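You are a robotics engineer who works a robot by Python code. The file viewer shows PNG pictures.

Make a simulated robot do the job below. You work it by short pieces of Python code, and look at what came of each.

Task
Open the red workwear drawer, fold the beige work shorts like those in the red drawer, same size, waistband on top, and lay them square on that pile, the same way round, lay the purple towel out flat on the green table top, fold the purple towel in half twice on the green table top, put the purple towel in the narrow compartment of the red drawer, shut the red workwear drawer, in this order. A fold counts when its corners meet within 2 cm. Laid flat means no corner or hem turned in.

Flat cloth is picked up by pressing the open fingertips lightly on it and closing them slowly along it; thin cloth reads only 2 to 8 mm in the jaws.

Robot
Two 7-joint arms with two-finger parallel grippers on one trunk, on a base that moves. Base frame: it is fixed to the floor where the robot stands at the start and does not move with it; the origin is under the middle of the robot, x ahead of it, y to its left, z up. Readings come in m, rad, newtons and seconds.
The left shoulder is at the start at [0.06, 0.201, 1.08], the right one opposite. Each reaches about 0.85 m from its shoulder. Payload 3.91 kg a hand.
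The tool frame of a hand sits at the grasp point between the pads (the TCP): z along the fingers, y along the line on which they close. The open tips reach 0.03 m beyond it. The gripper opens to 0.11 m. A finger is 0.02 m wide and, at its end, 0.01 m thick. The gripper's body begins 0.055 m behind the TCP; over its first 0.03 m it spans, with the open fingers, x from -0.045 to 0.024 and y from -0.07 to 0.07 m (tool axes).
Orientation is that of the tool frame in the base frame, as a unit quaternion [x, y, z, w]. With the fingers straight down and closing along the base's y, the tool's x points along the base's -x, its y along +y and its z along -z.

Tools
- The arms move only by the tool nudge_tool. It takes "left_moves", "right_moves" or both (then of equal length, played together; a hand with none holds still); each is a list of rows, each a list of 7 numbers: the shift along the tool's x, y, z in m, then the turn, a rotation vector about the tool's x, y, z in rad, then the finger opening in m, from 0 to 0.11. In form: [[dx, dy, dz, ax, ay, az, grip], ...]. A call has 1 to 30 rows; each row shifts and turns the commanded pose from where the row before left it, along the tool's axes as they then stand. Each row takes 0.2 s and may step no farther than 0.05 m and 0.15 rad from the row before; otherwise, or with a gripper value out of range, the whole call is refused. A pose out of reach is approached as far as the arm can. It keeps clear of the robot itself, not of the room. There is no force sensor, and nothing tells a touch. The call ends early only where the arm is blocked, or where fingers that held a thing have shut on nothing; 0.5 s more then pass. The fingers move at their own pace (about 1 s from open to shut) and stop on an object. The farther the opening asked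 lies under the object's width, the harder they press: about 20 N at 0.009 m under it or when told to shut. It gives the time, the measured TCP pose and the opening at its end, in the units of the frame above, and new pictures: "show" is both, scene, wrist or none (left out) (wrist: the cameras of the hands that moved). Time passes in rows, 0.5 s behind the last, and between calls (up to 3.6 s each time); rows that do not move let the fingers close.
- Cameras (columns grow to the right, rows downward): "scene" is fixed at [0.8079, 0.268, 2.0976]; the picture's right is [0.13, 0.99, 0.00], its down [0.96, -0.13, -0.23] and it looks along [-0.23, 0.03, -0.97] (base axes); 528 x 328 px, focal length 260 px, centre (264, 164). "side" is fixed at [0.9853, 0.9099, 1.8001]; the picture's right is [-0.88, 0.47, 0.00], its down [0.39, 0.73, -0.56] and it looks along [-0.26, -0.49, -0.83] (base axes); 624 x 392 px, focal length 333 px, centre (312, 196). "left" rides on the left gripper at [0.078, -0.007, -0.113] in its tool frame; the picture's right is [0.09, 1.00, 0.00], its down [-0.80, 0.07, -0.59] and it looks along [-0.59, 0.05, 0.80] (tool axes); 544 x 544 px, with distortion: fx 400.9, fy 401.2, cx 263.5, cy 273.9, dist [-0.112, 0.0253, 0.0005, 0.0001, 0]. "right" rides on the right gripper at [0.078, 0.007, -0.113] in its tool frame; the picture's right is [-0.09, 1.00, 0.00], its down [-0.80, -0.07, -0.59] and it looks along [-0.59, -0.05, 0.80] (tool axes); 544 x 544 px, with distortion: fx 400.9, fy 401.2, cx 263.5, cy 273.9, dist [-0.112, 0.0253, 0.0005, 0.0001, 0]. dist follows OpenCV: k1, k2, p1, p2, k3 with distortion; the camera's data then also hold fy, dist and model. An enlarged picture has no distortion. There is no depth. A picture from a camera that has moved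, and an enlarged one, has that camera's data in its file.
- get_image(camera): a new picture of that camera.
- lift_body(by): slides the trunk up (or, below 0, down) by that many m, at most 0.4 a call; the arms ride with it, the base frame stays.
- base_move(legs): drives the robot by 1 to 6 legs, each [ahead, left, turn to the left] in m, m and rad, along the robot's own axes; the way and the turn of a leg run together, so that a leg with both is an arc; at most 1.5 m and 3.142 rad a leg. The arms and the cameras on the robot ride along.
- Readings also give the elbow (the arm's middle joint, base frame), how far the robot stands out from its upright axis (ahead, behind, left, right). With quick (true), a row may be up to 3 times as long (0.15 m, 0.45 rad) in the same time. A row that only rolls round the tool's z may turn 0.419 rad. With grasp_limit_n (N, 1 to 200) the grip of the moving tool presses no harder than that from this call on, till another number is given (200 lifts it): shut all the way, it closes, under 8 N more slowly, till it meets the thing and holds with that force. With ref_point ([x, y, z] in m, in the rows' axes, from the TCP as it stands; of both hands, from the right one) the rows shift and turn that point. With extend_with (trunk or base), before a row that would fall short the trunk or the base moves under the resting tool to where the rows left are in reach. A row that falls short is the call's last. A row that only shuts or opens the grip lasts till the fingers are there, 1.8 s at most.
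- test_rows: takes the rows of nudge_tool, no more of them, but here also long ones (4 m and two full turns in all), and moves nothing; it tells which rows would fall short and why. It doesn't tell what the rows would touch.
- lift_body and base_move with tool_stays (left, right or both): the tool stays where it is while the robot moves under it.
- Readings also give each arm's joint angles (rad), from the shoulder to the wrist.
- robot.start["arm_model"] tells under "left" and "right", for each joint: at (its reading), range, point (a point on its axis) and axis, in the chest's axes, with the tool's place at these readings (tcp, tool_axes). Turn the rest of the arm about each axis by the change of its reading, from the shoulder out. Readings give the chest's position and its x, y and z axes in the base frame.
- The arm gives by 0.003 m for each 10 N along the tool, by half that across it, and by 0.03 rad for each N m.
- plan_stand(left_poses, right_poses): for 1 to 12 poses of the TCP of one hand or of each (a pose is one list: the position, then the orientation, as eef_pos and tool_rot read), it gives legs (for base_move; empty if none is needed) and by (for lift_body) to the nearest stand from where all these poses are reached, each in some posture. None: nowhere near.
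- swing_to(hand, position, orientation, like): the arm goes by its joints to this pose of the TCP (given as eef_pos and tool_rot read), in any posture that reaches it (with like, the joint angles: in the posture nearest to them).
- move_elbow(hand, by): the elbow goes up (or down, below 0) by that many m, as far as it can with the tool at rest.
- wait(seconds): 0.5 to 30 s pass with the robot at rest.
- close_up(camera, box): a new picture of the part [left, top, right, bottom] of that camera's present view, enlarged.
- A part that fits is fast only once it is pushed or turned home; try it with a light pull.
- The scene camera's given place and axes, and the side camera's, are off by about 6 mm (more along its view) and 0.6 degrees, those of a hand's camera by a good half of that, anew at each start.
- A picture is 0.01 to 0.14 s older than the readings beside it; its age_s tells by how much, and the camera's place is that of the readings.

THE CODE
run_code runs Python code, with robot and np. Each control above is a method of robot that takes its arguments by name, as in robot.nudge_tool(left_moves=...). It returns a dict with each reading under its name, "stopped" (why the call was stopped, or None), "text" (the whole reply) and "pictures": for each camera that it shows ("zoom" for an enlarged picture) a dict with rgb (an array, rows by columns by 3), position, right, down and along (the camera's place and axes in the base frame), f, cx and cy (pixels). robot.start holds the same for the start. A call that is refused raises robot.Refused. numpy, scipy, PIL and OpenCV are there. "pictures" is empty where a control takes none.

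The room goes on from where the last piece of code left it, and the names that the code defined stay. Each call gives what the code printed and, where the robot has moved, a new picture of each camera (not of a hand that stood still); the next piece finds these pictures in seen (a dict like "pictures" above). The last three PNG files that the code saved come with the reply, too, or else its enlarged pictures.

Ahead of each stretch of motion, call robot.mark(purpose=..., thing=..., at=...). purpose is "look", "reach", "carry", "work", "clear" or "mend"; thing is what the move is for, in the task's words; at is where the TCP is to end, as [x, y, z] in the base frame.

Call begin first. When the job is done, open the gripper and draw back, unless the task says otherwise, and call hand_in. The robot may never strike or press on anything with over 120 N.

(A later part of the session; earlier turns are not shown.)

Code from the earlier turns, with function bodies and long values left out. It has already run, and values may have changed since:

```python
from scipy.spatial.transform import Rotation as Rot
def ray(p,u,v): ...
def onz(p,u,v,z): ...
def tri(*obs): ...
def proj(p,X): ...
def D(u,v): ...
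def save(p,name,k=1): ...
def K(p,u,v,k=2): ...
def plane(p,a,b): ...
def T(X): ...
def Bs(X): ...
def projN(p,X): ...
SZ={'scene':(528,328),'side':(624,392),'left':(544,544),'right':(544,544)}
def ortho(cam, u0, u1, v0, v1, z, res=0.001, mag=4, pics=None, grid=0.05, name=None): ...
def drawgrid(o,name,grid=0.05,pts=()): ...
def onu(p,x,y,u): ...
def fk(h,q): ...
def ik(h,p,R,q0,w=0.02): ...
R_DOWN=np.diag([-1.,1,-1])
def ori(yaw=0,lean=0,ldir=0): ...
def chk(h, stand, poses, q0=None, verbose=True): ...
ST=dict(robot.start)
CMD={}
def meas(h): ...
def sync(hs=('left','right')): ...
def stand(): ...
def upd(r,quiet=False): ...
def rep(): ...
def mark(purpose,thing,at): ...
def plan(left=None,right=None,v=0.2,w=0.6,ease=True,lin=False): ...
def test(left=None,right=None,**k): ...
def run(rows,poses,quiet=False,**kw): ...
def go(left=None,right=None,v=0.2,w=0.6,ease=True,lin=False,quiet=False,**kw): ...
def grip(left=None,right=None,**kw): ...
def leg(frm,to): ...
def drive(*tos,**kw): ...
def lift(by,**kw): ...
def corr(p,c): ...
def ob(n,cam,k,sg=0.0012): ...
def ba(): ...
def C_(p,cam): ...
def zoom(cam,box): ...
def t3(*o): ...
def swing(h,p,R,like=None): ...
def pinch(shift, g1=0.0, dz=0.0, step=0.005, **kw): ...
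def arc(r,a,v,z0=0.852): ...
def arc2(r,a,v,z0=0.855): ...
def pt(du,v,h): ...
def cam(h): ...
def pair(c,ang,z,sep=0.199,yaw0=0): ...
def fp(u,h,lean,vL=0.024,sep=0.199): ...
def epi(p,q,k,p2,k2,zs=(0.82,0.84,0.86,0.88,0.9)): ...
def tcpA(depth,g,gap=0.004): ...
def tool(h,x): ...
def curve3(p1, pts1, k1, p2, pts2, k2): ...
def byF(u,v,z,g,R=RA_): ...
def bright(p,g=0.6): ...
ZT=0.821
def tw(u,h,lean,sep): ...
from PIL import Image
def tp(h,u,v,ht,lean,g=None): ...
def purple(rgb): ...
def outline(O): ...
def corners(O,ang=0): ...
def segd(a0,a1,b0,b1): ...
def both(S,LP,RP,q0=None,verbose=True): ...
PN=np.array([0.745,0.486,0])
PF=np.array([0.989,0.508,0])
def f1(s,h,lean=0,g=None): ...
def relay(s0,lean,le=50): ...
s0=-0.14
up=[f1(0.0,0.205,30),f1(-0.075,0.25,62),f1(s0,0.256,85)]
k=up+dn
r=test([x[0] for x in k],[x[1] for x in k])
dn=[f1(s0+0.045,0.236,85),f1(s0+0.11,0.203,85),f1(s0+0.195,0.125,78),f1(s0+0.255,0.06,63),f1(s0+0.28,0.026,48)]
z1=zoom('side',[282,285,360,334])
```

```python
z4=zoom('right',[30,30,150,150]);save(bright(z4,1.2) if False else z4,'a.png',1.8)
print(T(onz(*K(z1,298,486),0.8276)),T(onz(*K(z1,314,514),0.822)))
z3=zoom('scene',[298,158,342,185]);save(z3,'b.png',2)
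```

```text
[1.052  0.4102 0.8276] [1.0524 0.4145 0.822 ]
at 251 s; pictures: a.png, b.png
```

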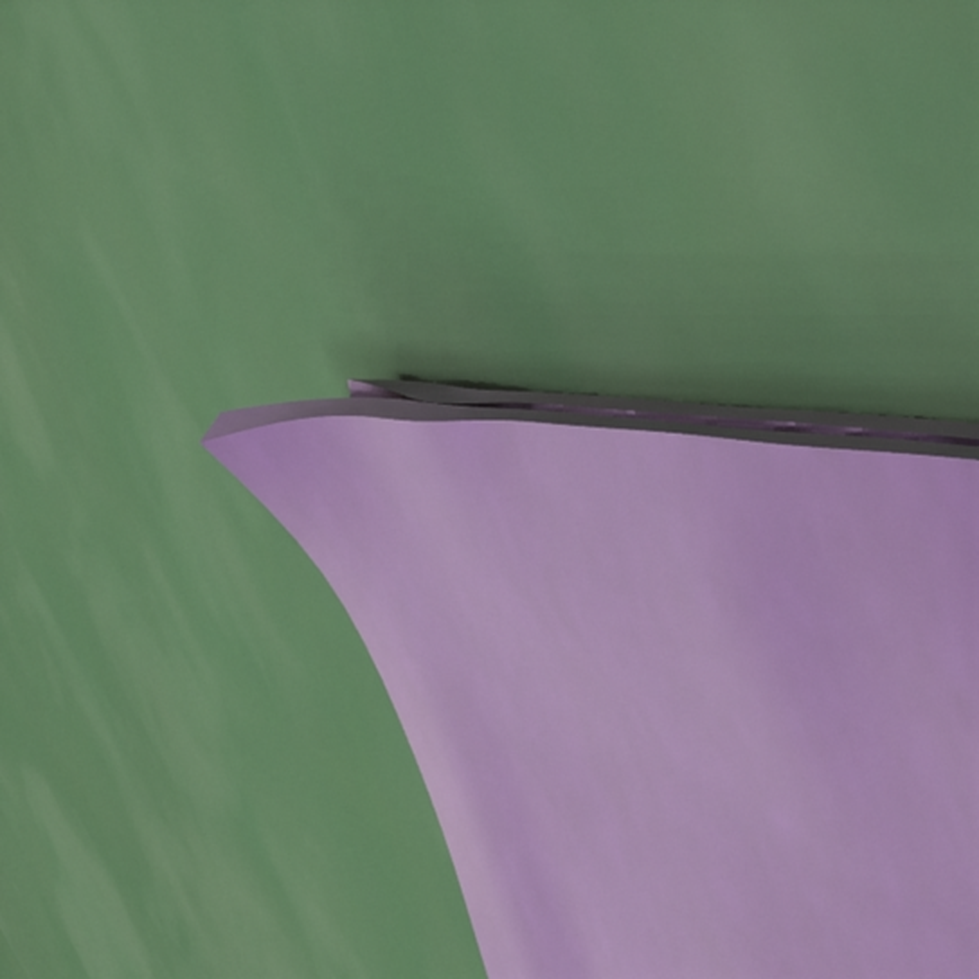

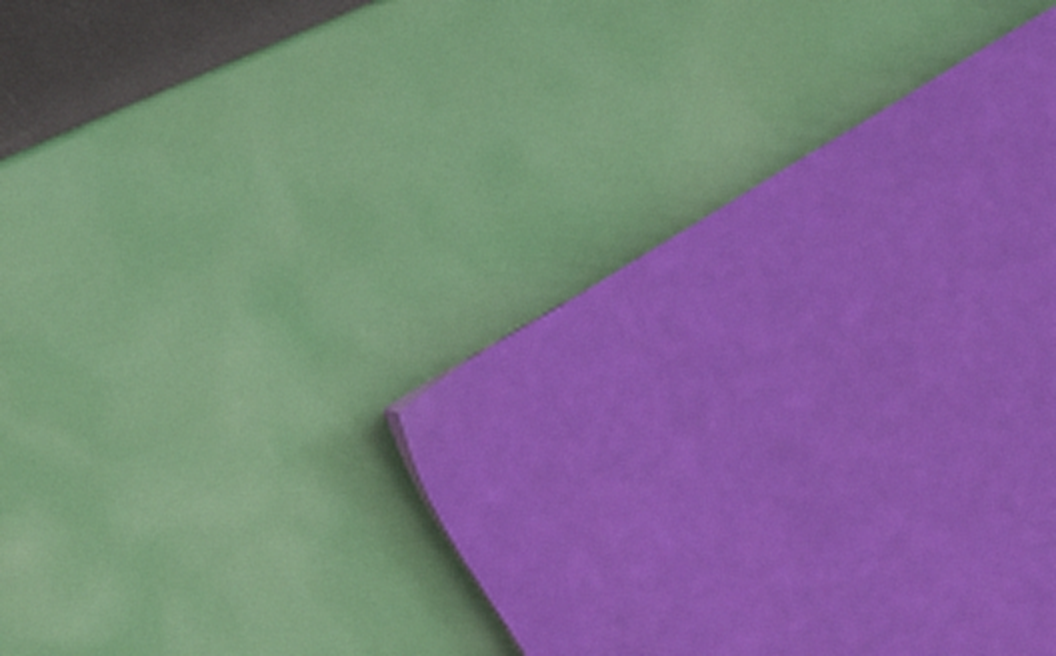

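```python
print('upper near',t3(K(z4,203,441,1.8),K(z3,398,411)))
for z in (0.823,0.825,0.827): print('lower near',T(onz(*K(z4,348,381,1.8),z)))
print('lower, shadow foot',T(onz(*K(z4,400,378,1.8),0.821)))
se=s0+0.28
rel=[f1(se+0.03,0.020,38,0.026),f1(se+0.065,0.019,25,0.026),f1(se+0.075,0.07,12,0.04)]
r=test([x[0] for x in rel],[x[1] for x in rel])
both(stand(),[x[0] for x in rel],[x[1] for x in rel],q0={h:ST[h+'_joint angles'] for h in('left','right')})
```

```text
upper near (array([0.7207, 0.3725, 0.8406]), [0.0001, 0.0001])
lower near [0.7185 0.369  0.823 ]
lower near [0.7172 0.3755 0.825 ]
lower near [0.7159 0.382  0.827 ]
lower, shadow foot [0.7169 0.38   0.821 ]
8 rows: every row is in reach
   d 0.122 err [0. 0.] qL [ 0.59  1.13  0.48  1.34 -0.17  0.79 -0.15] qR [-1.21  1.62 -0.27  1.03 -0.19  1.41  1.11]
   d 0.120 err [0. 0.] qL [ 0.47  1.04  0.33  1.38 -0.28  0.76 -0.01] qR [-1.19  1.53 -0.22  1.11 -0.15  1.21  1.1 ]
   d 0.125 err [0. 0.] qL [ 0.27  0.89  0.19  1.43 -0.39  0.83  0.21] qR [-1.16  1.29 -0.18  1.33 -0.12  1.01  1.05]
at 251 s; pictures: scene, side
```

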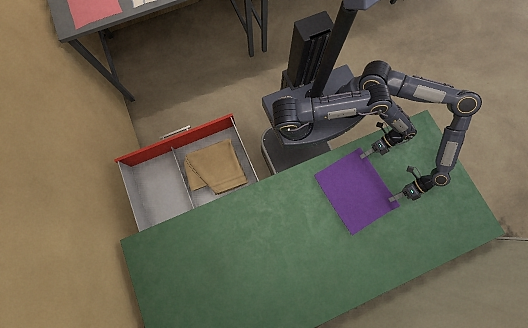

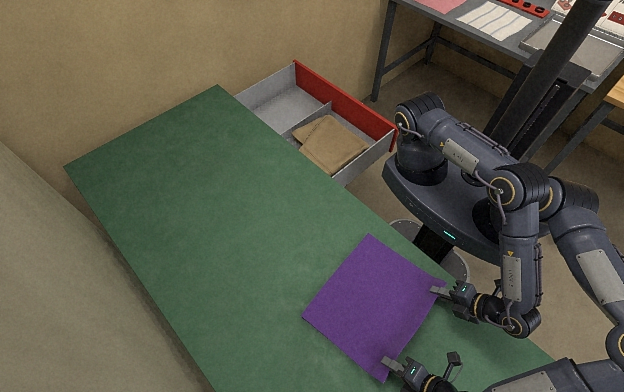

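```python
OE=ortho('scene',0.58,0.76,0.25,0.75,0.821,res=0.0005,name='a.png')
rgb=OE['rgb'].astype(float);gr=(rgb[...,1]-rgb[...,0]>12)
for v in (0.3,0.35,0.4,0.45,0.5,0.55,0.6,0.65):
    c=int((OE['v1']-v)/OE['res']);rr=np.nonzero(gr[:,c-3:c+4].mean(1)>0.5)[0];print(v,round(OE['u1']-rr.max()*OE['res'],4))
OD=ortho('side',0.58,0.76,0.25,0.75,0.821,res=0.0005,name='b.png')
rgb=OD['rgb'].astype(float);gr=(rgb[...,1]-rgb[...,0]>12)
for v in (0.3,0.35,0.4,0.45,0.5,0.55,0.6):
    c=int((OD['v1']-v)/OD['res']);rr=np.nonzero(gr[:,c-3:c+4].mean(1)>0.5)[0];print(v,round(OD['u1']-rr.max()*OD['res'],4))
```

```text
0.3 0.6355
0.35 0.636
0.4 0.636
0.45 0.6365
0.5 0.637
0.55 0.638
0.6 0.6385
0.65 0.6385
0.3 0.637
0.35 0.6375
0.4 0.6375
0.45 0.638
0.5 0.638
0.55 0.6385
0.6 0.639
at 251 s; pictures: a.png, b.png
```

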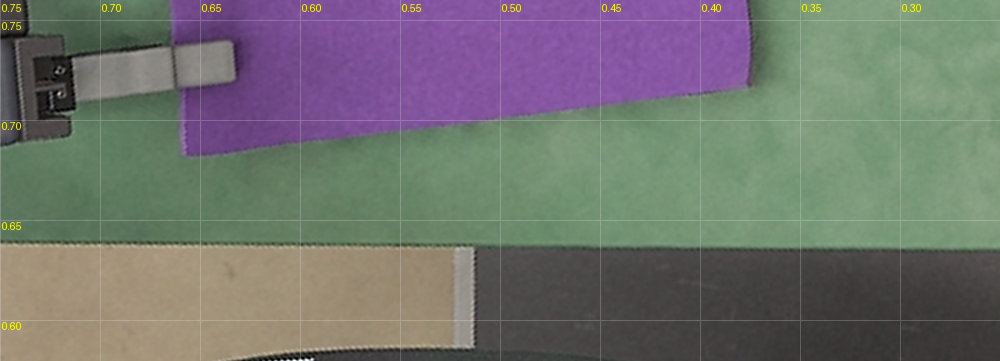

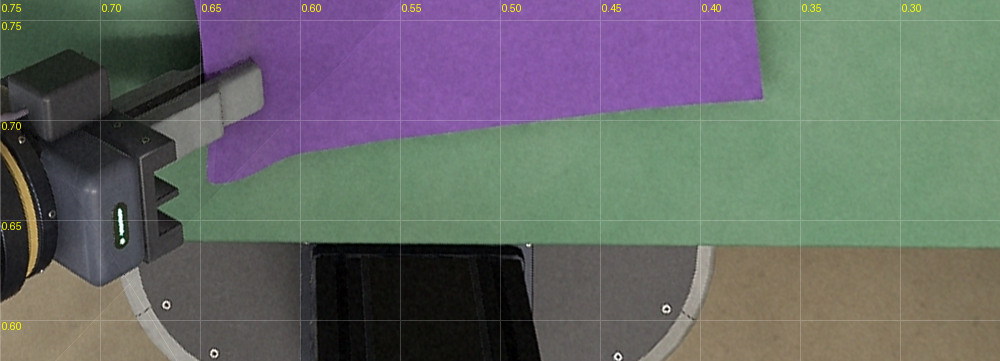

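```python
s0=-0.135
up=[f1(0.085,0.085,62),f1(-0.03,0.195,82),f1(-0.10,0.242,85),f1(s0,0.258,85)]
r=test([x[0] for x in up],[x[1] for x in up])
assert 'every row' in r['text']
M0=np.array([0.7015,0.5025,0]);M1=np.array([0.6115,0.47,0]);Rz=Rot.from_euler('z',-7.3,degrees=True).as_matrix()
tr=lambda p:M1+Rz@(np.array(p)-M0)
mark('carry','purple towel, to the table edge for the second fold',tr(f1(0.14,0.026,48)[0][0]))
go(left=[x[0] for x in up],right=[x[1] for x in up],v=0.16,w=0.6)
S=stand();b=tr([S[0],S[1],0]);print(b)
drive((b[0],b[1],S[2]-7.3))
PN=tr(PN);PF=tr(PF);A1=5.1-7.3
ev=np.array([-np.sin(np.radians(A1)),np.cos(np.radians(A1)),0]);eu=np.array([np.cos(np.radians(A1)),np.sin(np.radians(A1)),0])
print(f1(s0,0.258,85)[0][0],CMD['left'][0],f1(s0,0.258,85)[1][0],CMD['right'][0])
```

```text
11 rows: every row is in reach
t 254.0 stand [ 0.42   0.503 -0.38   1.14 ]
  left [0.9988 0.4042 1.0823] err mm [0.4 0.9 0.7] rot err 0.005 grip 0.0048 q [ 0.4   1.35  1.03  1.36  0.26  0.58 -0.23] elb [0.79 0.85 1.16]
  right [0.7553 0.3817 1.0817] err mm [0.9 0.4 0.1] rot err 0.004 grip 0.0063 q [-1.31  1.2  -0.65  1.89 -0.65  1.57  0.98] elb [0.56 0.55 1.36]
[0.3319 0.5061 0.    ]
t 255.5 stand [ 0.336  0.504 -7.37   1.14 ]
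  left [0.8938 0.3347 1.0822] err mm [0. 0. 0.] rot err 0.000 grip 0.0048 q [ 0.4   1.36  1.03  1.36  0.26  0.58 -0.23] elb [0.74 0.8  1.16]
  right [0.6493 0.344  1.0817] err mm [0. 0. 0.] rot err 0.000 grip 0.0063 q [-1.32  1.2  -0.65  1.89 -0.65  1.57  0.98] elb [0.48 0.53 1.36]
[0.8933 0.3339 1.0816] [0.8938 0.3347 1.0822] [0.6485 0.3431 1.0816] [0.6493 0.344  1.0817]
at 256 s; pictures: scene, right, left, side
```

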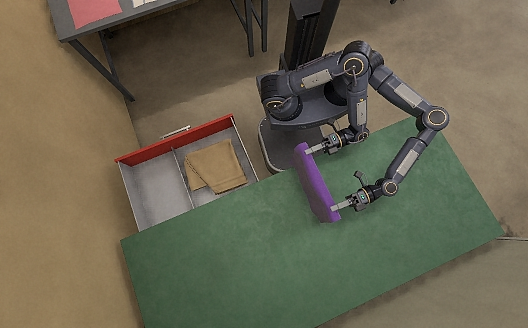

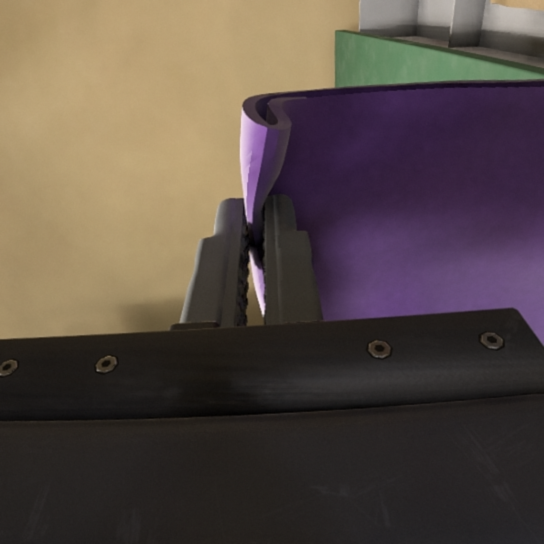

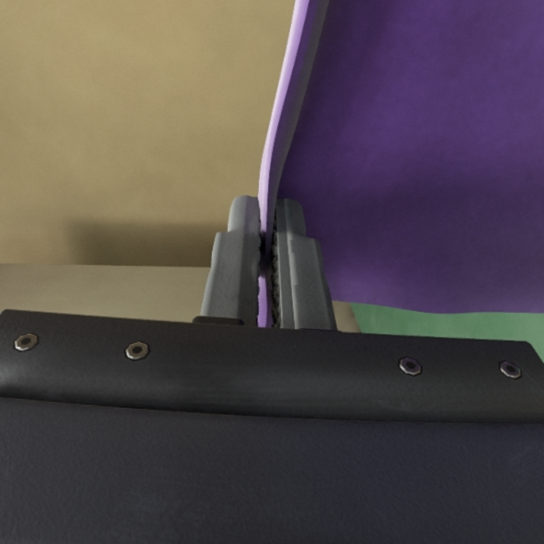

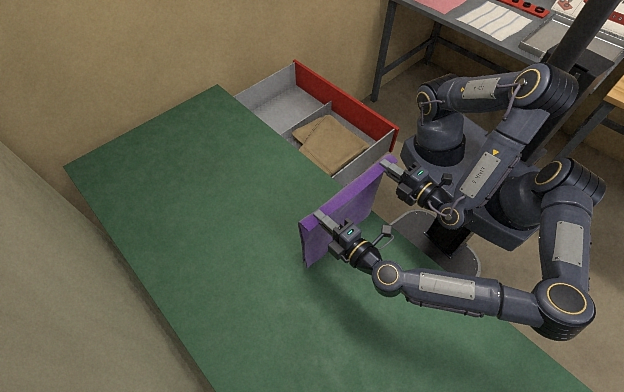

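```python
dn=[f1(s0+0.045,0.236,85),f1(s0+0.11,0.203,85),f1(s0+0.195,0.125,78),f1(s0+0.255,0.06,63),f1(s0+0.275,0.026,48)]
r=test([x[0] for x in dn],[x[1] for x in dn])
assert 'every row' in r['text']
go(left=[x[0] for x in dn],right=[x[1] for x in dn],v=0.14,w=0.6)
O=ortho('scene',0.55,1.02,0.25,0.8,0.828,res=0.0007,name='b.png')
ps=C_(seen['side'],'side');c=proj(ps,Bs([0.945,0.335,0.825]));z1=zoom('side',[c[0]-39,c[1]-25,c[0]+39,c[1]+24]);save(z1,'a.png',2)
z4=zoom('right',[30,30,150,150]);save(z4,'c.png',1.8)
```

```text
13 rows: every row is in reach
t 263.3 stand [ 0.336  0.504 -7.37   1.14 ]
  left [0.9043 0.6015 0.8669] err mm [ 0.7  0.4 -0.2] rot err 0.003 grip 0.0048 q [ 0.66  1.19  0.57  1.35 -0.07  0.79 -0.26] elb [0.7  0.89 1.19]
  right [0.6592 0.6112 0.8665] err mm [ 0.4  0.9 -0.6] rot err 0.003 grip 0.0063 q [-1.24  1.66 -0.31  1.03 -0.21  1.52  1.11] elb [0.52 0.59 1.22]
at 263 s; pictures: scene, right, left, side, b.png, a.png, c.png
```

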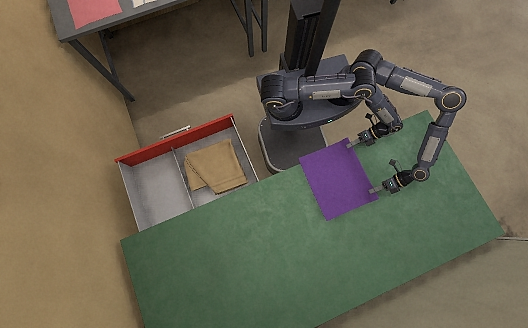

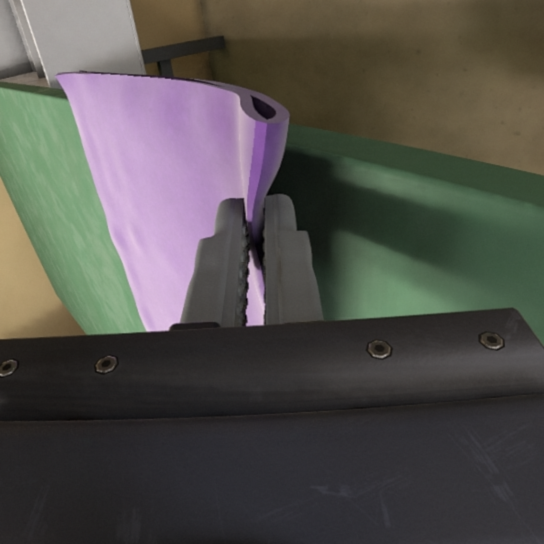

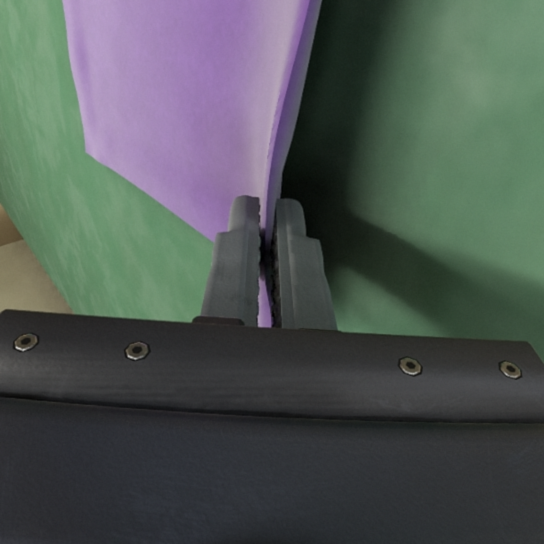

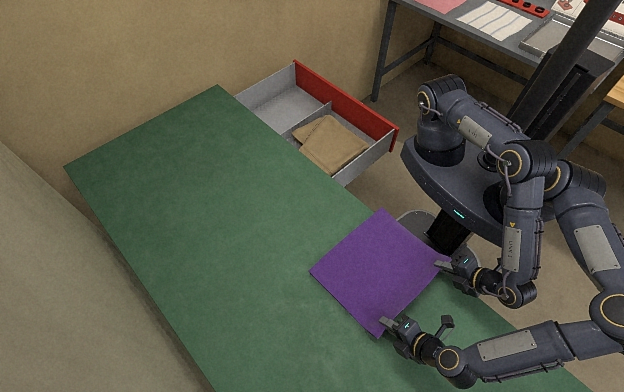

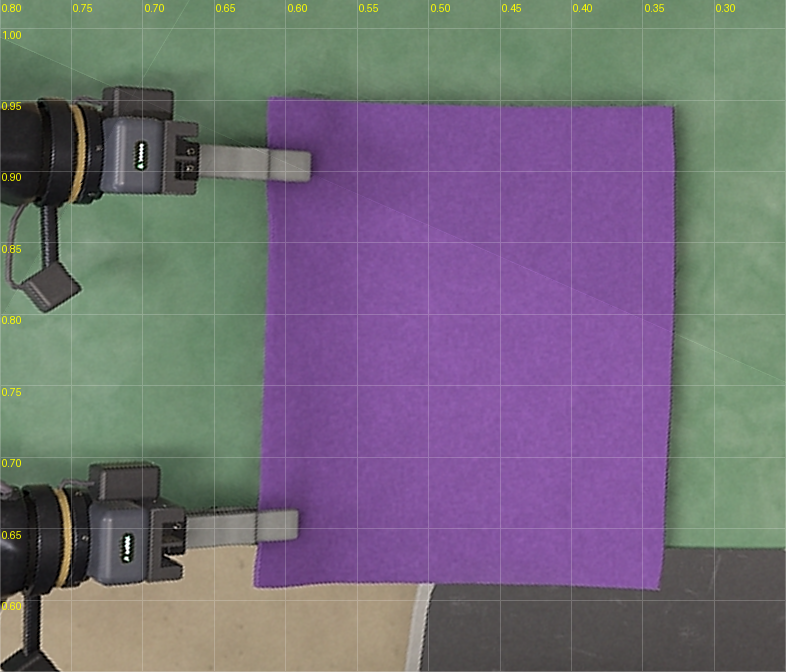

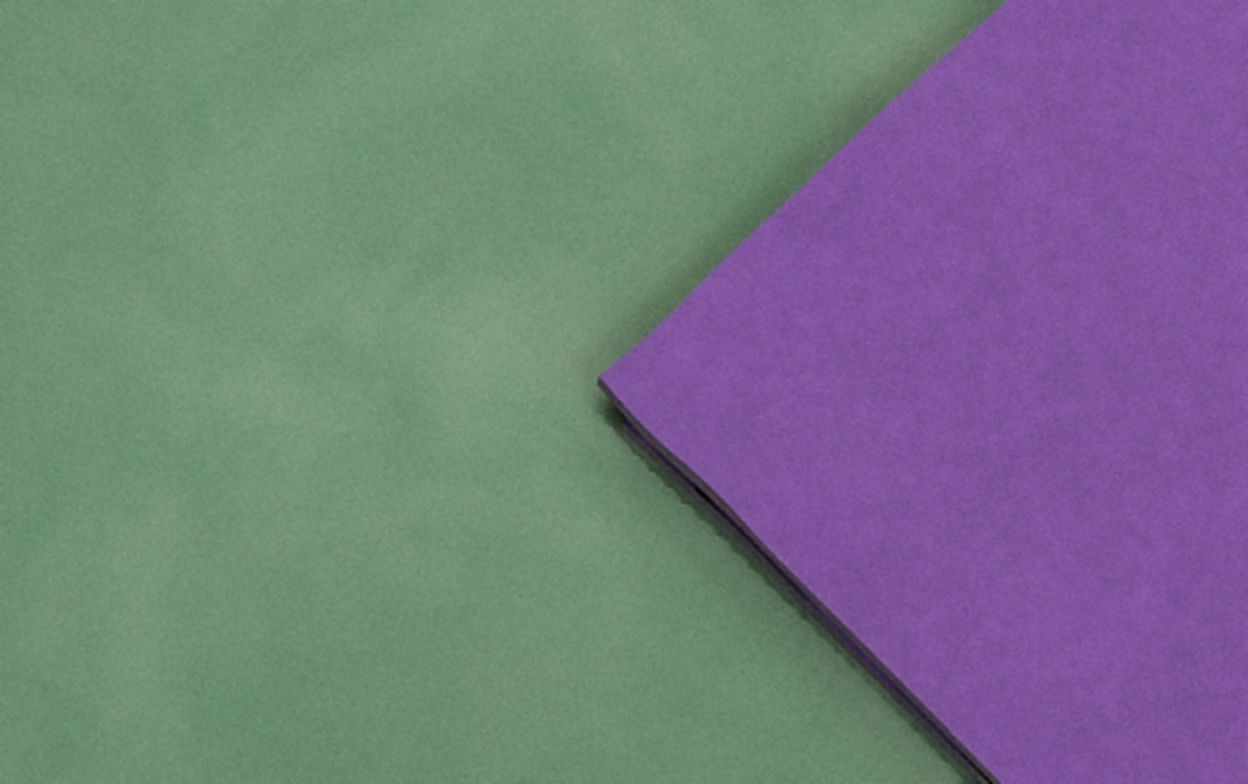

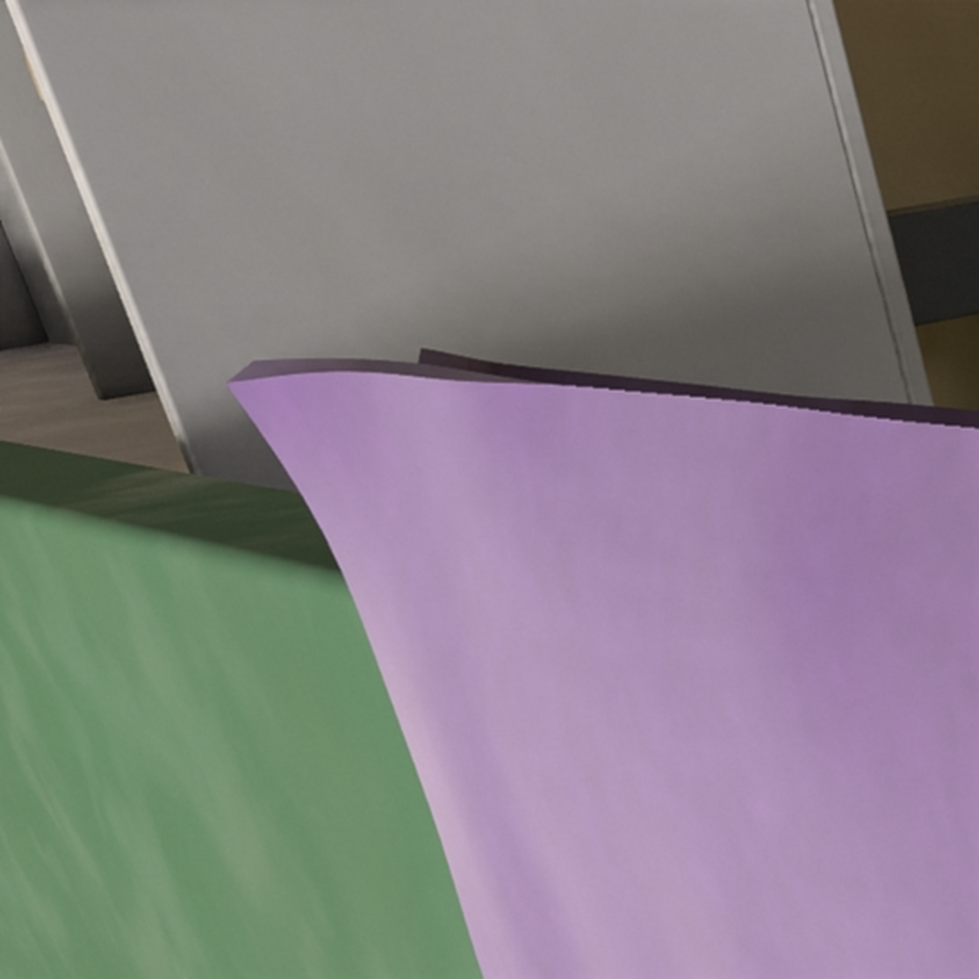

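```python
se=s0+0.275
rel=[f1(se+0.03,0.021,38,0.026),f1(se+0.06,0.020,26,0.026),f1(se+0.065,0.075,12,0.04)]
Ll=[x[0] for x in rel]+[([0.84,0.60,0.97],ori(55),0.05)]
Rr=[x[1] for x in rel]+[([0.72,0.40,0.97],ori(55),0.05)]
r=test(Ll,Rr,v=[0.1,0.1,0.15,0.22],w=0.7)
def fq(u,h,lean,g=None,vL=None,vR=None,duL=0):
    R_=ori(90,lean,0);o=-R_[:,2]*0.03
    return (np.array([u+duL,VL2 if vL is None else vL,ZT+h])+o,R_,g),(np.array([u,VR2 if vR is None else vR,ZT+h])+o,R_,g)
VL2,VR2=0.592,0.362
k=[fq(0.56,0.08,20),fq(0.585,0.02,55),fq(0.632,0.005,55),fq(0.66,0.07,20)]
print(both((0.18,0.477,0,1.14),[x[0] for x in k],[x[1] for x in k],q0={'left':[0,0.6,0.1,1.6,0,0.8,1.6],'right':[0,0.6,-0.1,1.6,0,0.8,-1.5]}))
k=[fq(0.905,0.07,10),fq(0.925,0.028,-38)]
print(both((0.43,0.477,0,1.14),[x[0] for x in k],[x[1] for x in k],q0={'left':[0,0.6,0.1,1.6,0,0.8,1.6],'right':[0,0.6,-0.1,1.6,0,0.8,-1.5]}))
```

```text
16 rows: every row is in reach
   d 0.222 err [0. 0.] qL [-0.84  0.8  -0.61  2.33  0.25 -0.09  1.69] qR [-0.85  0.8  -0.62  2.33  0.22 -0.09 -1.42]
   d 0.005 err [0. 0.] qL [-0.8   1.5  -0.45  2.38  0.43 -1.28  2.03] qR [-0.82  1.51 -0.46  2.38  0.44 -1.27 -1.09]
   d 0.006 err [0. 0.] qL [-0.75  1.49 -0.52  2.24  0.35 -1.16  2.  ] qR [-0.76  1.5  -0.53  2.24  0.36 -1.15 -1.12]
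   d 0.230 err [0. 0.] qL [-0.66  0.9  -0.57  2.    0.11  0.09  1.73] qR [-0.67  0.9  -0.58  1.99  0.11  0.09 -1.4 ]
(np.float64(0.004936471449241698), np.float64(4.7910245801507235e-08))
   d 0.230 err [0. 0.] qL [-0.52  0.86 -0.42  1.87 -0.18  0.37  1.95] qR [-0.53  0.87 -0.44  1.87 -0.14  0.37 -1.22]
   d 0.230 err [0. 0.] qL [-0.17  1.41 -0.25  0.81 -0.    1.62  1.73] qR [-0.18  1.42 -0.27  0.81  0.02  1.62 -1.42]
(np.float64(0.22991680649445345), np.float64(1.5580494934253545e-07))
at 263 s; pictures: scene, side
```

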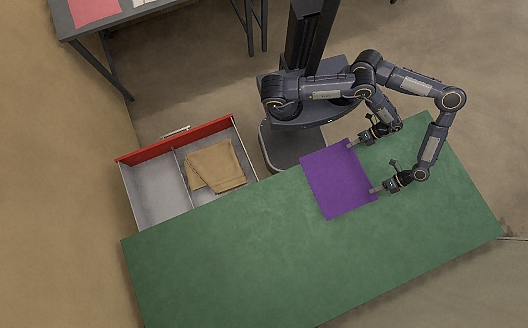

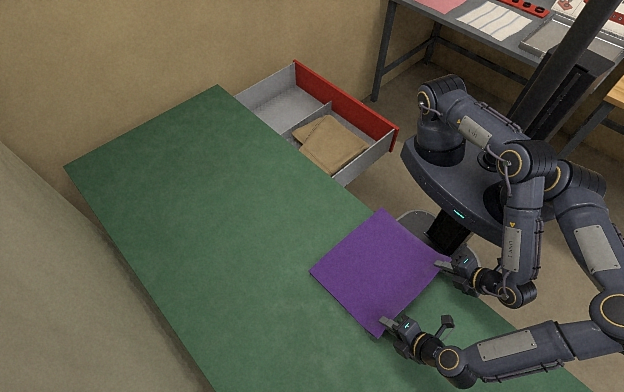

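```python
def Rq(h,lean,sp=15): return ori(0,lean,0)@R_DOWN.T@ori(90,sp,-90 if h=='left' else 90)
def fq(u,h,lean,g=None,duL=0,dv=0,sp=15):
    RL,RR=Rq('left',lean,sp),Rq('right',lean,sp)
    return (np.array([u+duL,VL2+dv,ZT+h])-RL[:,2]*0.03,RL,g),(np.array([u,VR2+dv,ZT+h])-RR[:,2]*0.03,RR,g)
Q0={'left':[0,0.6,0.3,1.6,0,0.8,1.6],'right':[0,0.6,0.3,1.6,0,0.8,-1.5]}
k=[fq(0.60,0.08,30),fq(0.61,0.02,62),fq(0.631,0.005,65),fq(0.68,0.08,30),fq(0.75,0.125,5)]
print(both((0.12,0.477,0,1.14),[x[0] for x in k],[x[1] for x in k],q0=Q0))
k=[fq(0.75,0.125,5),fq(0.87,0.09,-30),fq(0.925,0.03,-48)]
print(both((0.46,0.477,0,1.14),[x[0] for x in k],[x[1] for x in k],q0=Q0))
mark('clear','purple towel',rel[-1][0][0])
grip(left=0.026,right=0.026)
go(left=Ll,right=Rr,v=[0.1,0.1,0.15,0.22],w=0.7)
mark('reach','purple towel, near corners',fq(0.631,0.005,65)[1][0])
drive((0.12,0.477,0))
O=ortho('scene',0.55,1.02,0.25,0.8,0.828,res=0.0007,name='b.png')
```

```text
d 0.246 err [0. 0.] qL [-0.11  0.73 -0.1   2.14  0.02 -0.23  1.44] qR [-0.12  0.74 -0.11  2.14  0.01 -0.23 -1.68]
   d 0.246 err [0. 0.] qL [ 0.07  1.24 -0.1   2.18 -0.23 -1.32  1.35] qR [ 0.05  1.25 -0.12  2.18 -0.23 -1.33 -1.78]
   d 0.246 err [0. 0.] qL [ 0.08  1.31 -0.11  2.08 -0.26 -1.34  1.36] qR [ 0.07  1.31 -0.12  2.08 -0.25 -1.34 -1.77]
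   d 0.246 err [0. 0.] qL [-0.1   0.83 -0.1   1.85 -0.08 -0.04  1.54] qR [-0.1   0.83 -0.1   1.85 -0.08 -0.04 -1.6 ]
   d 0.246 err [0. 0.] qL [-0.11  1.01 -0.09  1.11 -0.02  0.95  1.62] qR [-0.11  1.01 -0.09  1.11 -0.02  0.95 -1.52]
(np.float64(0.24552914270615123), np.float64(5.805244587937114e-08))
   d 0.246 err [0. 0.] qL [-0.27  0.36 -0.13  2.47 -0.22  0.26  1.91] qR [-0.27  0.36 -0.12  2.47 -0.24  0.26 -1.21]
   d 0.246 err [0. 0.] qL [-0.04  0.93 -0.02  1.54 -0.01  1.18  1.76] qR [-0.04  0.93 -0.01  1.54 -0.02  1.18 -1.37]
   d 0.246 err [0. 0.] qL [ 0.03  1.4  -0.03  0.85  0.02  1.69  1.79] qR [ 0.03  1.4  -0.02  0.85  0.01  1.69 -1.35]
(np.float64(0.24552914270615123), np.float64(1.3875258271425695e-07))
t 264.1 stand [ 0.336  0.504 -7.37   1.14 ]
  left [0.9046 0.6012 0.867 ] err mm [ 1.   0.1 -0.1] rot err 0.002 grip 0.0258 q [ 0.65  1.18  0.57  1.35 -0.07  0.79 -0.26] elb [0.7  0.88 1.19]
  right [0.6598 0.6108 0.8671] err mm [1.  0.5 0. ] rot err 0.003 grip 0.0264 q [-1.24  1.66 -0.31  1.03 -0.21  1.53  1.11] elb [0.52 0.59 1.22]
t 268.4 stand [ 0.336  0.504 -7.37   1.14 ]
  left [0.8409 0.5997 0.97  ] err mm [ 0.9 -0.3 -0. ] rot err 0.002 grip 0.0498 q [-0.28  0.73 -0.22  1.7  -0.29  0.78  1.42] elb [0.64 0.7  1.4 ]
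  right [0.7201 0.3992 0.9696] err mm [ 0.1 -0.8 -0.4] rot err 0.004 grip 0.0495 q [-0.44  0.7  -0.02  1.96 -0.48  0.69 -0.26] elb [0.56 0.27 1.41]
t 270.1 stand [ 0.122  0.478 -0.036  1.14 ]
  left [0.6109 0.638  0.9689] err mm [0. 0. 0.] rot err 0.000 grip 0.0498 q [-0.28  0.74 -0.22  1.7  -0.29  0.78  1.42] elb [0.4  0.71 1.4 ]
  right [0.5173 0.4236 0.9686] err mm [0. 0. 0.] rot err 0.000 grip 0.0495 q [-0.44  0.7  -0.02  1.95 -0.48  0.69 -0.27] elb [0.38 0.28 1.41]
at 270 s; pictures: scene, right, left, side, b.png
```

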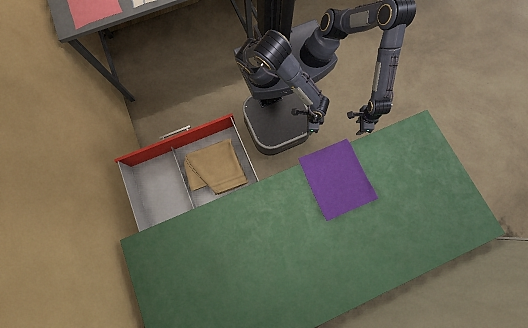

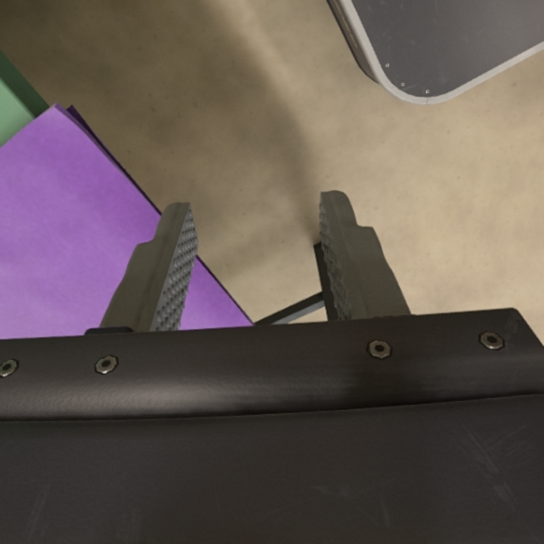

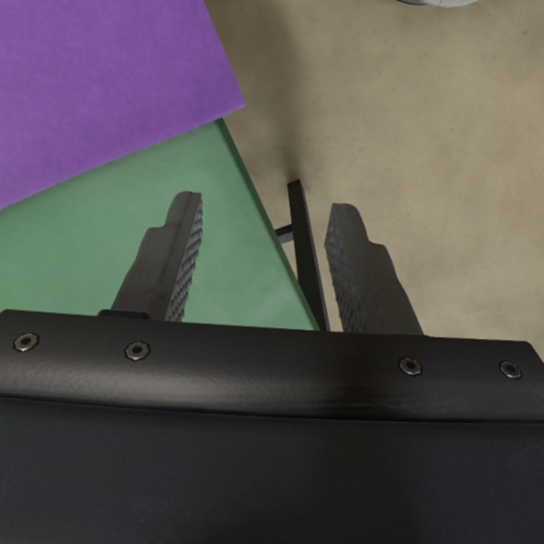

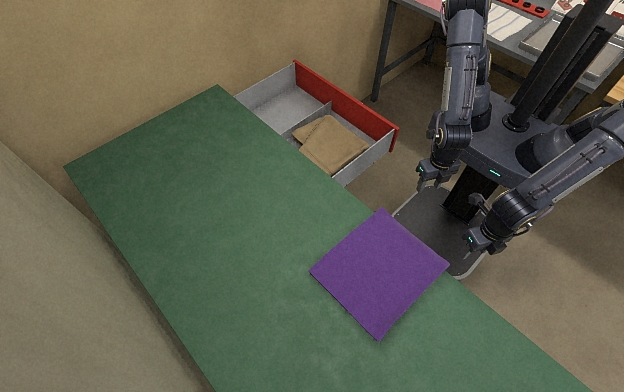

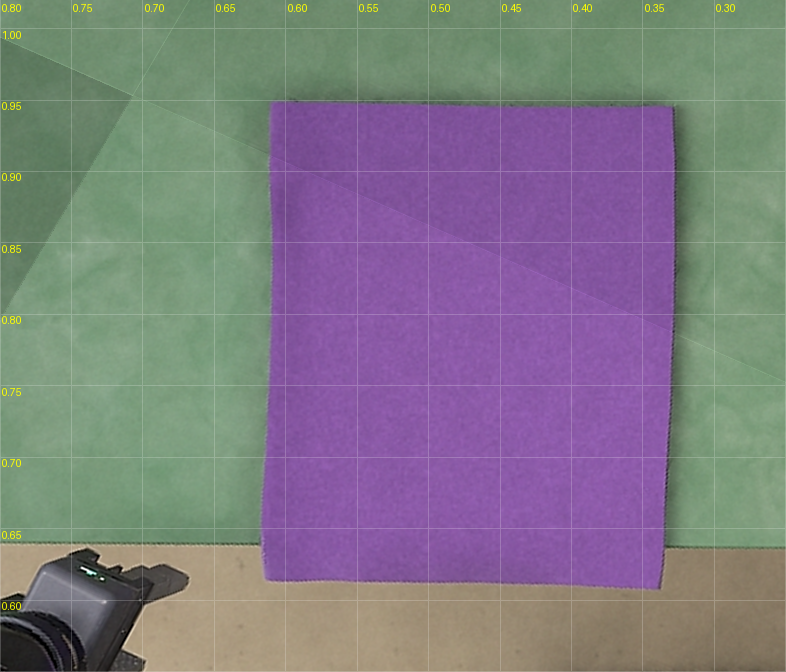

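```python
def around(camn,X,w,pic=None):
    W,H=SZ[camn];p=pic or C_(robot.get_image(camera=camn)['pictures'][camn],camn);c=proj(p,Bs(X));h=w*H/W
    a=min(max(0,c[0]-w/2),W-w);b=min(max(0,c[1]-h/2),H-h);return zoom(camn,[a,b,a+w,b+h])
def tile(ps,name,cols=2,size=None):
    ims=[p['rgb'] for p in ps];H=max(i.shape[0] for i in ims);W=max(i.shape[1] for i in ims)
    rows=int(np.ceil(len(ims)/cols));out=np.zeros((H*rows,W*cols,3),np.uint8)
    for i,im in enumerate(ims):
        y,x=(i//cols)*H,(i%cols)*W;out[y:y+im.shape[0],x:x+im.shape[1]]=im
    Image.fromarray(out).save(name);print('tile',W,H)
a1=around('right',[0.61,0.342,0.83],110);a2=around('side',[0.61,0.342,0.83],60);a3=around('scene',[0.61,0.342,0.83],44)
tile([a1,a2,a3],'a.png')
b1=around('left',[0.613,0.612,0.83],140);b2=around('side',[0.613,0.612,0.83],60);b3=around('scene',[0.613,0.612,0.83],44);b4=around('side',[0.95,0.61,0.83],60)
tile([b1,b2,b3,b4],'b.png')
```

```text
tile 624 544
tile 624 544
at 270 s; pictures: a.png, b.png
```

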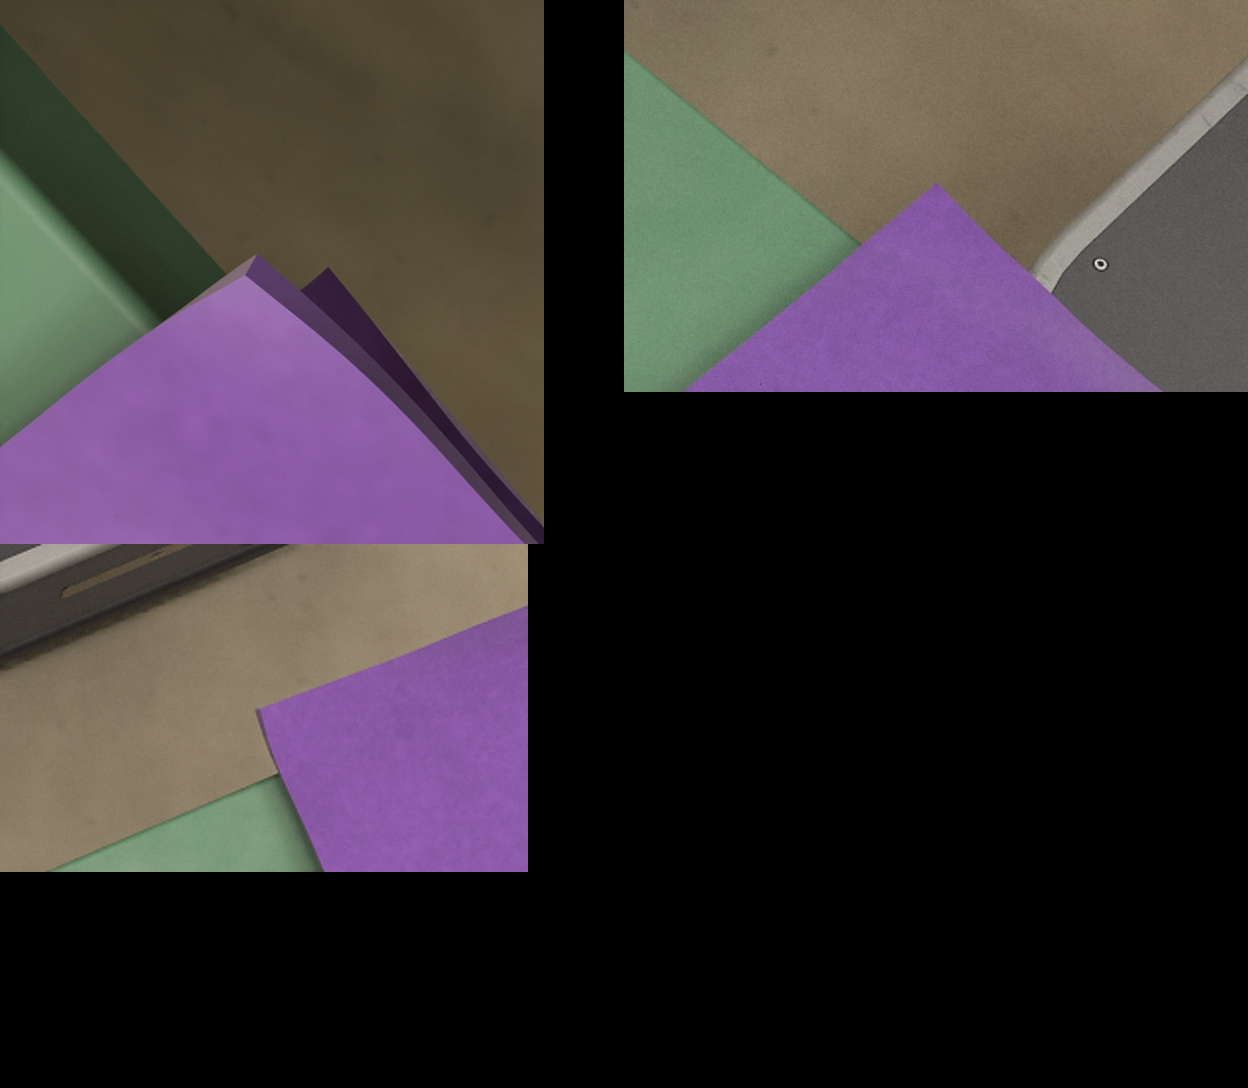

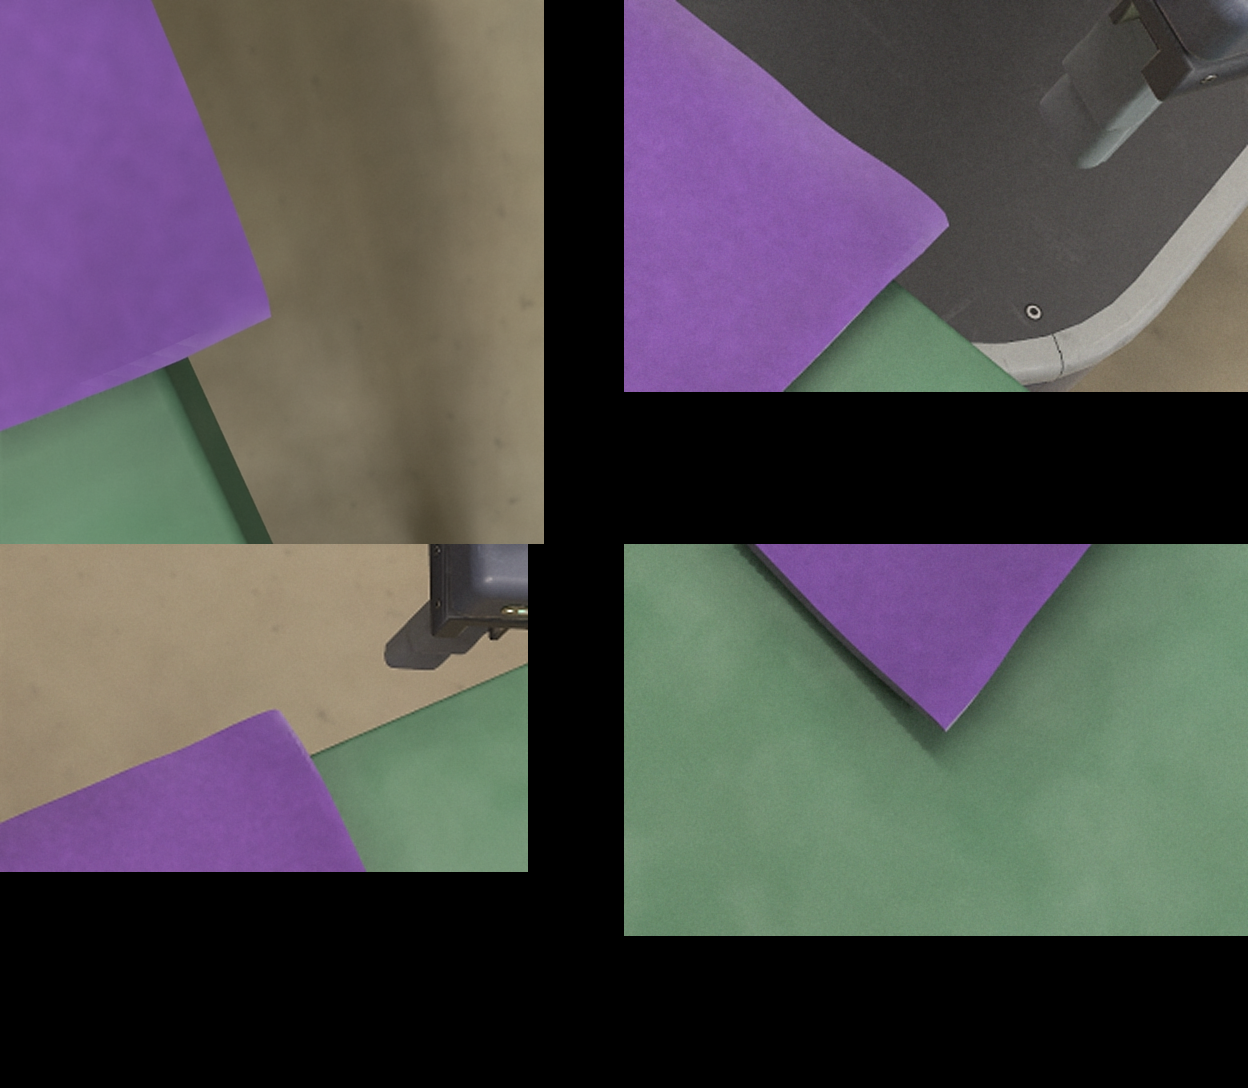

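```python
print('upper near',t3(K(a1,245,276,1),K(a2,936-624,183,1),K(a3,262,710-544,1)))
for z in (0.815,0.82,0.825): print('lower near',T(onz(*K(a1,329,268,1),z)))
print('fold near',t3(K(b1,270,317,1),K(b2,949-624,225,1),K(b3,277,710-544,1)))
print('table edge',T(onz(*K(a1,146,333,1),0.821)),T(onz(*K(b1,166,368,1),0.821)))
for z in (0.835,0.84,0.845): print('fold far',T(onz(*K(b4,946-624,731-544,1),z)))
print(corners(O))
k=[fq(0.585,0.06,40,0.055),fq(0.60,0.010,64,0.055),fq(0.630,0.005,65,0.055)]
r=test([x[0] for x in k],[x[1] for x in k])
```

```text
upper near (array([0.6104, 0.3396, 0.8363]), [0.0005, 0.001, 0.0007])
lower near [0.6111 0.3434 0.815 ]
lower near [0.6085 0.3436 0.82  ]
lower near [0.6059 0.3439 0.825 ]
fold near (array([0.6155, 0.6178, 0.8248]), [0.001, 0.0012, 0.0015])
table edge [0.6375 0.3355 0.821 ] [0.6373 0.6195 0.821 ]
fold far [0.9484 0.6093 0.835 ]
fold far [0.9497 0.6093 0.84  ]
fold far [0.951  0.6093 0.845 ]
{'farL': array([0.9486, 0.6096]), 'nearL': array([0.6154, 0.6145]), 'nearR': array([0.6084, 0.3394]), 'farR': array([0.9451, 0.3303])}
14 rows: every row is in reach
at 270 s; pictures: scene, side
```

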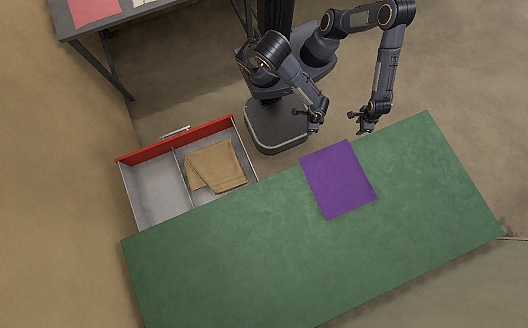

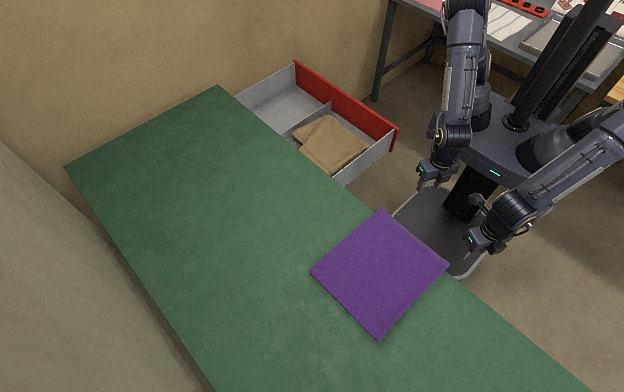

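```python
k=[fq(0.585,0.06,40,0.055),fq(0.60,0.010,64,0.055),fq(0.631,0.005,65,0.05)]
go(left=[x[0] for x in k],right=[x[1] for x in k],v=[0.2,0.15,0.08],w=0.7)
```

```text
t 273.9 stand [ 0.122  0.478 -0.036  1.14 ]
  left [0.6033 0.5998 0.8395] err mm [-1.5  0.1  1.3] rot err 0.001 grip 0.0507 q [-0.13  1.35 -0.3   2.1  -0.18 -1.41  1.57] elb [0.51 0.67 1.22]
  right [0.6029 0.3545 0.8389] err mm [-1.8  0.3  0.7] rot err 0.003 grip 0.0507 q [-0.65  1.68 -0.77  2.1   0.05 -1.47 -0.89] elb [0.45 0.48 1.18]
at 274 s; pictures: scene, right, left, side
```

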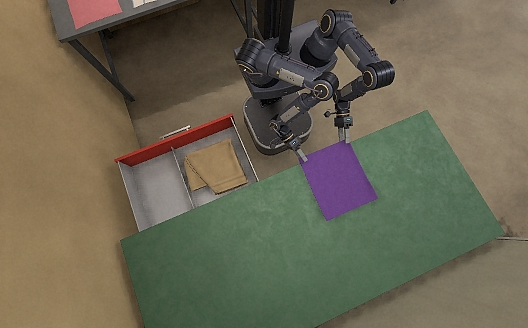

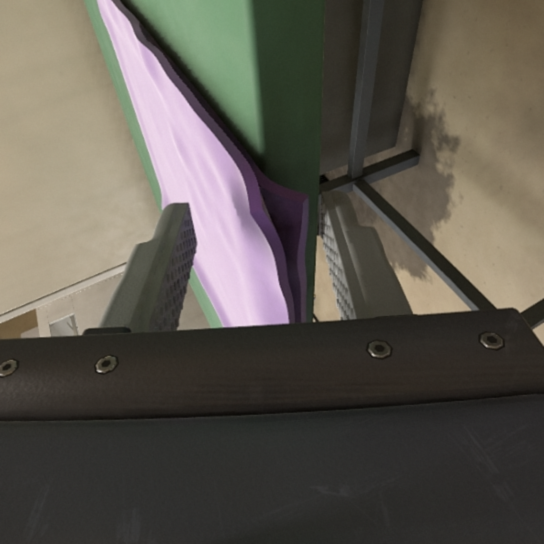

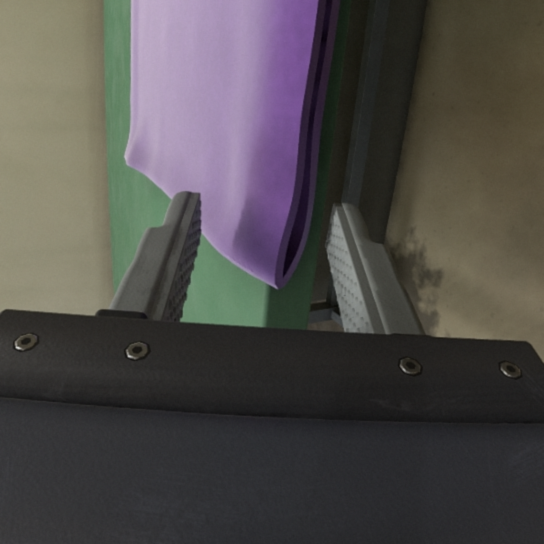

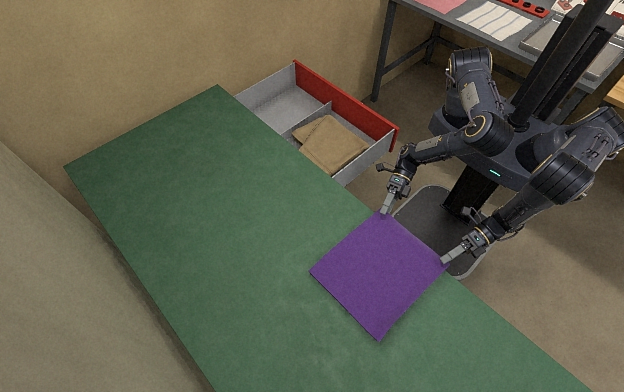

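```python
grip(left=0.0,right=0.0)
k=[fq(0.64,0.035,55),fq(0.685,0.095,28),fq(0.755,0.128,3)]
r=test([x[0] for x in k],[x[1] for x in k])
zl=zoom('left',[170,130,370,330]);zr=zoom('right',[160,130,360,330]);tile([zl,zr],'a.png')
O2_=ortho('scene',0.55,1.02,0.25,0.8,0.828,res=0.0007,name='b.png');print(corners(O2_))
```

```text
t 275.1 stand [ 0.122  0.478 -0.036  1.14 ]
  left [0.6034 0.5998 0.8392] err mm [-1.4  0.1  1. ] rot err 0.004 grip 0.0054 q [-0.13  1.35 -0.3   2.1  -0.18 -1.41  1.57] elb [0.51 0.67 1.22]
  right [0.6034 0.355  0.8392] err mm [-1.3  0.8  1. ] rot err 0.003 grip 0.0057 q [-0.66  1.69 -0.78  2.09  0.05 -1.46 -0.87] elb [0.45 0.48 1.17]
12 rows: every row is in reach
tile 544 544
{'farL': array([0.9479, 0.6103]), 'nearL': array([0.6175, 0.6166]), 'nearR': array([0.6091, 0.3408]), 'farR': array([0.9437, 0.3289])}
at 275 s; pictures: scene, right, left, side, a.png, b.png
```

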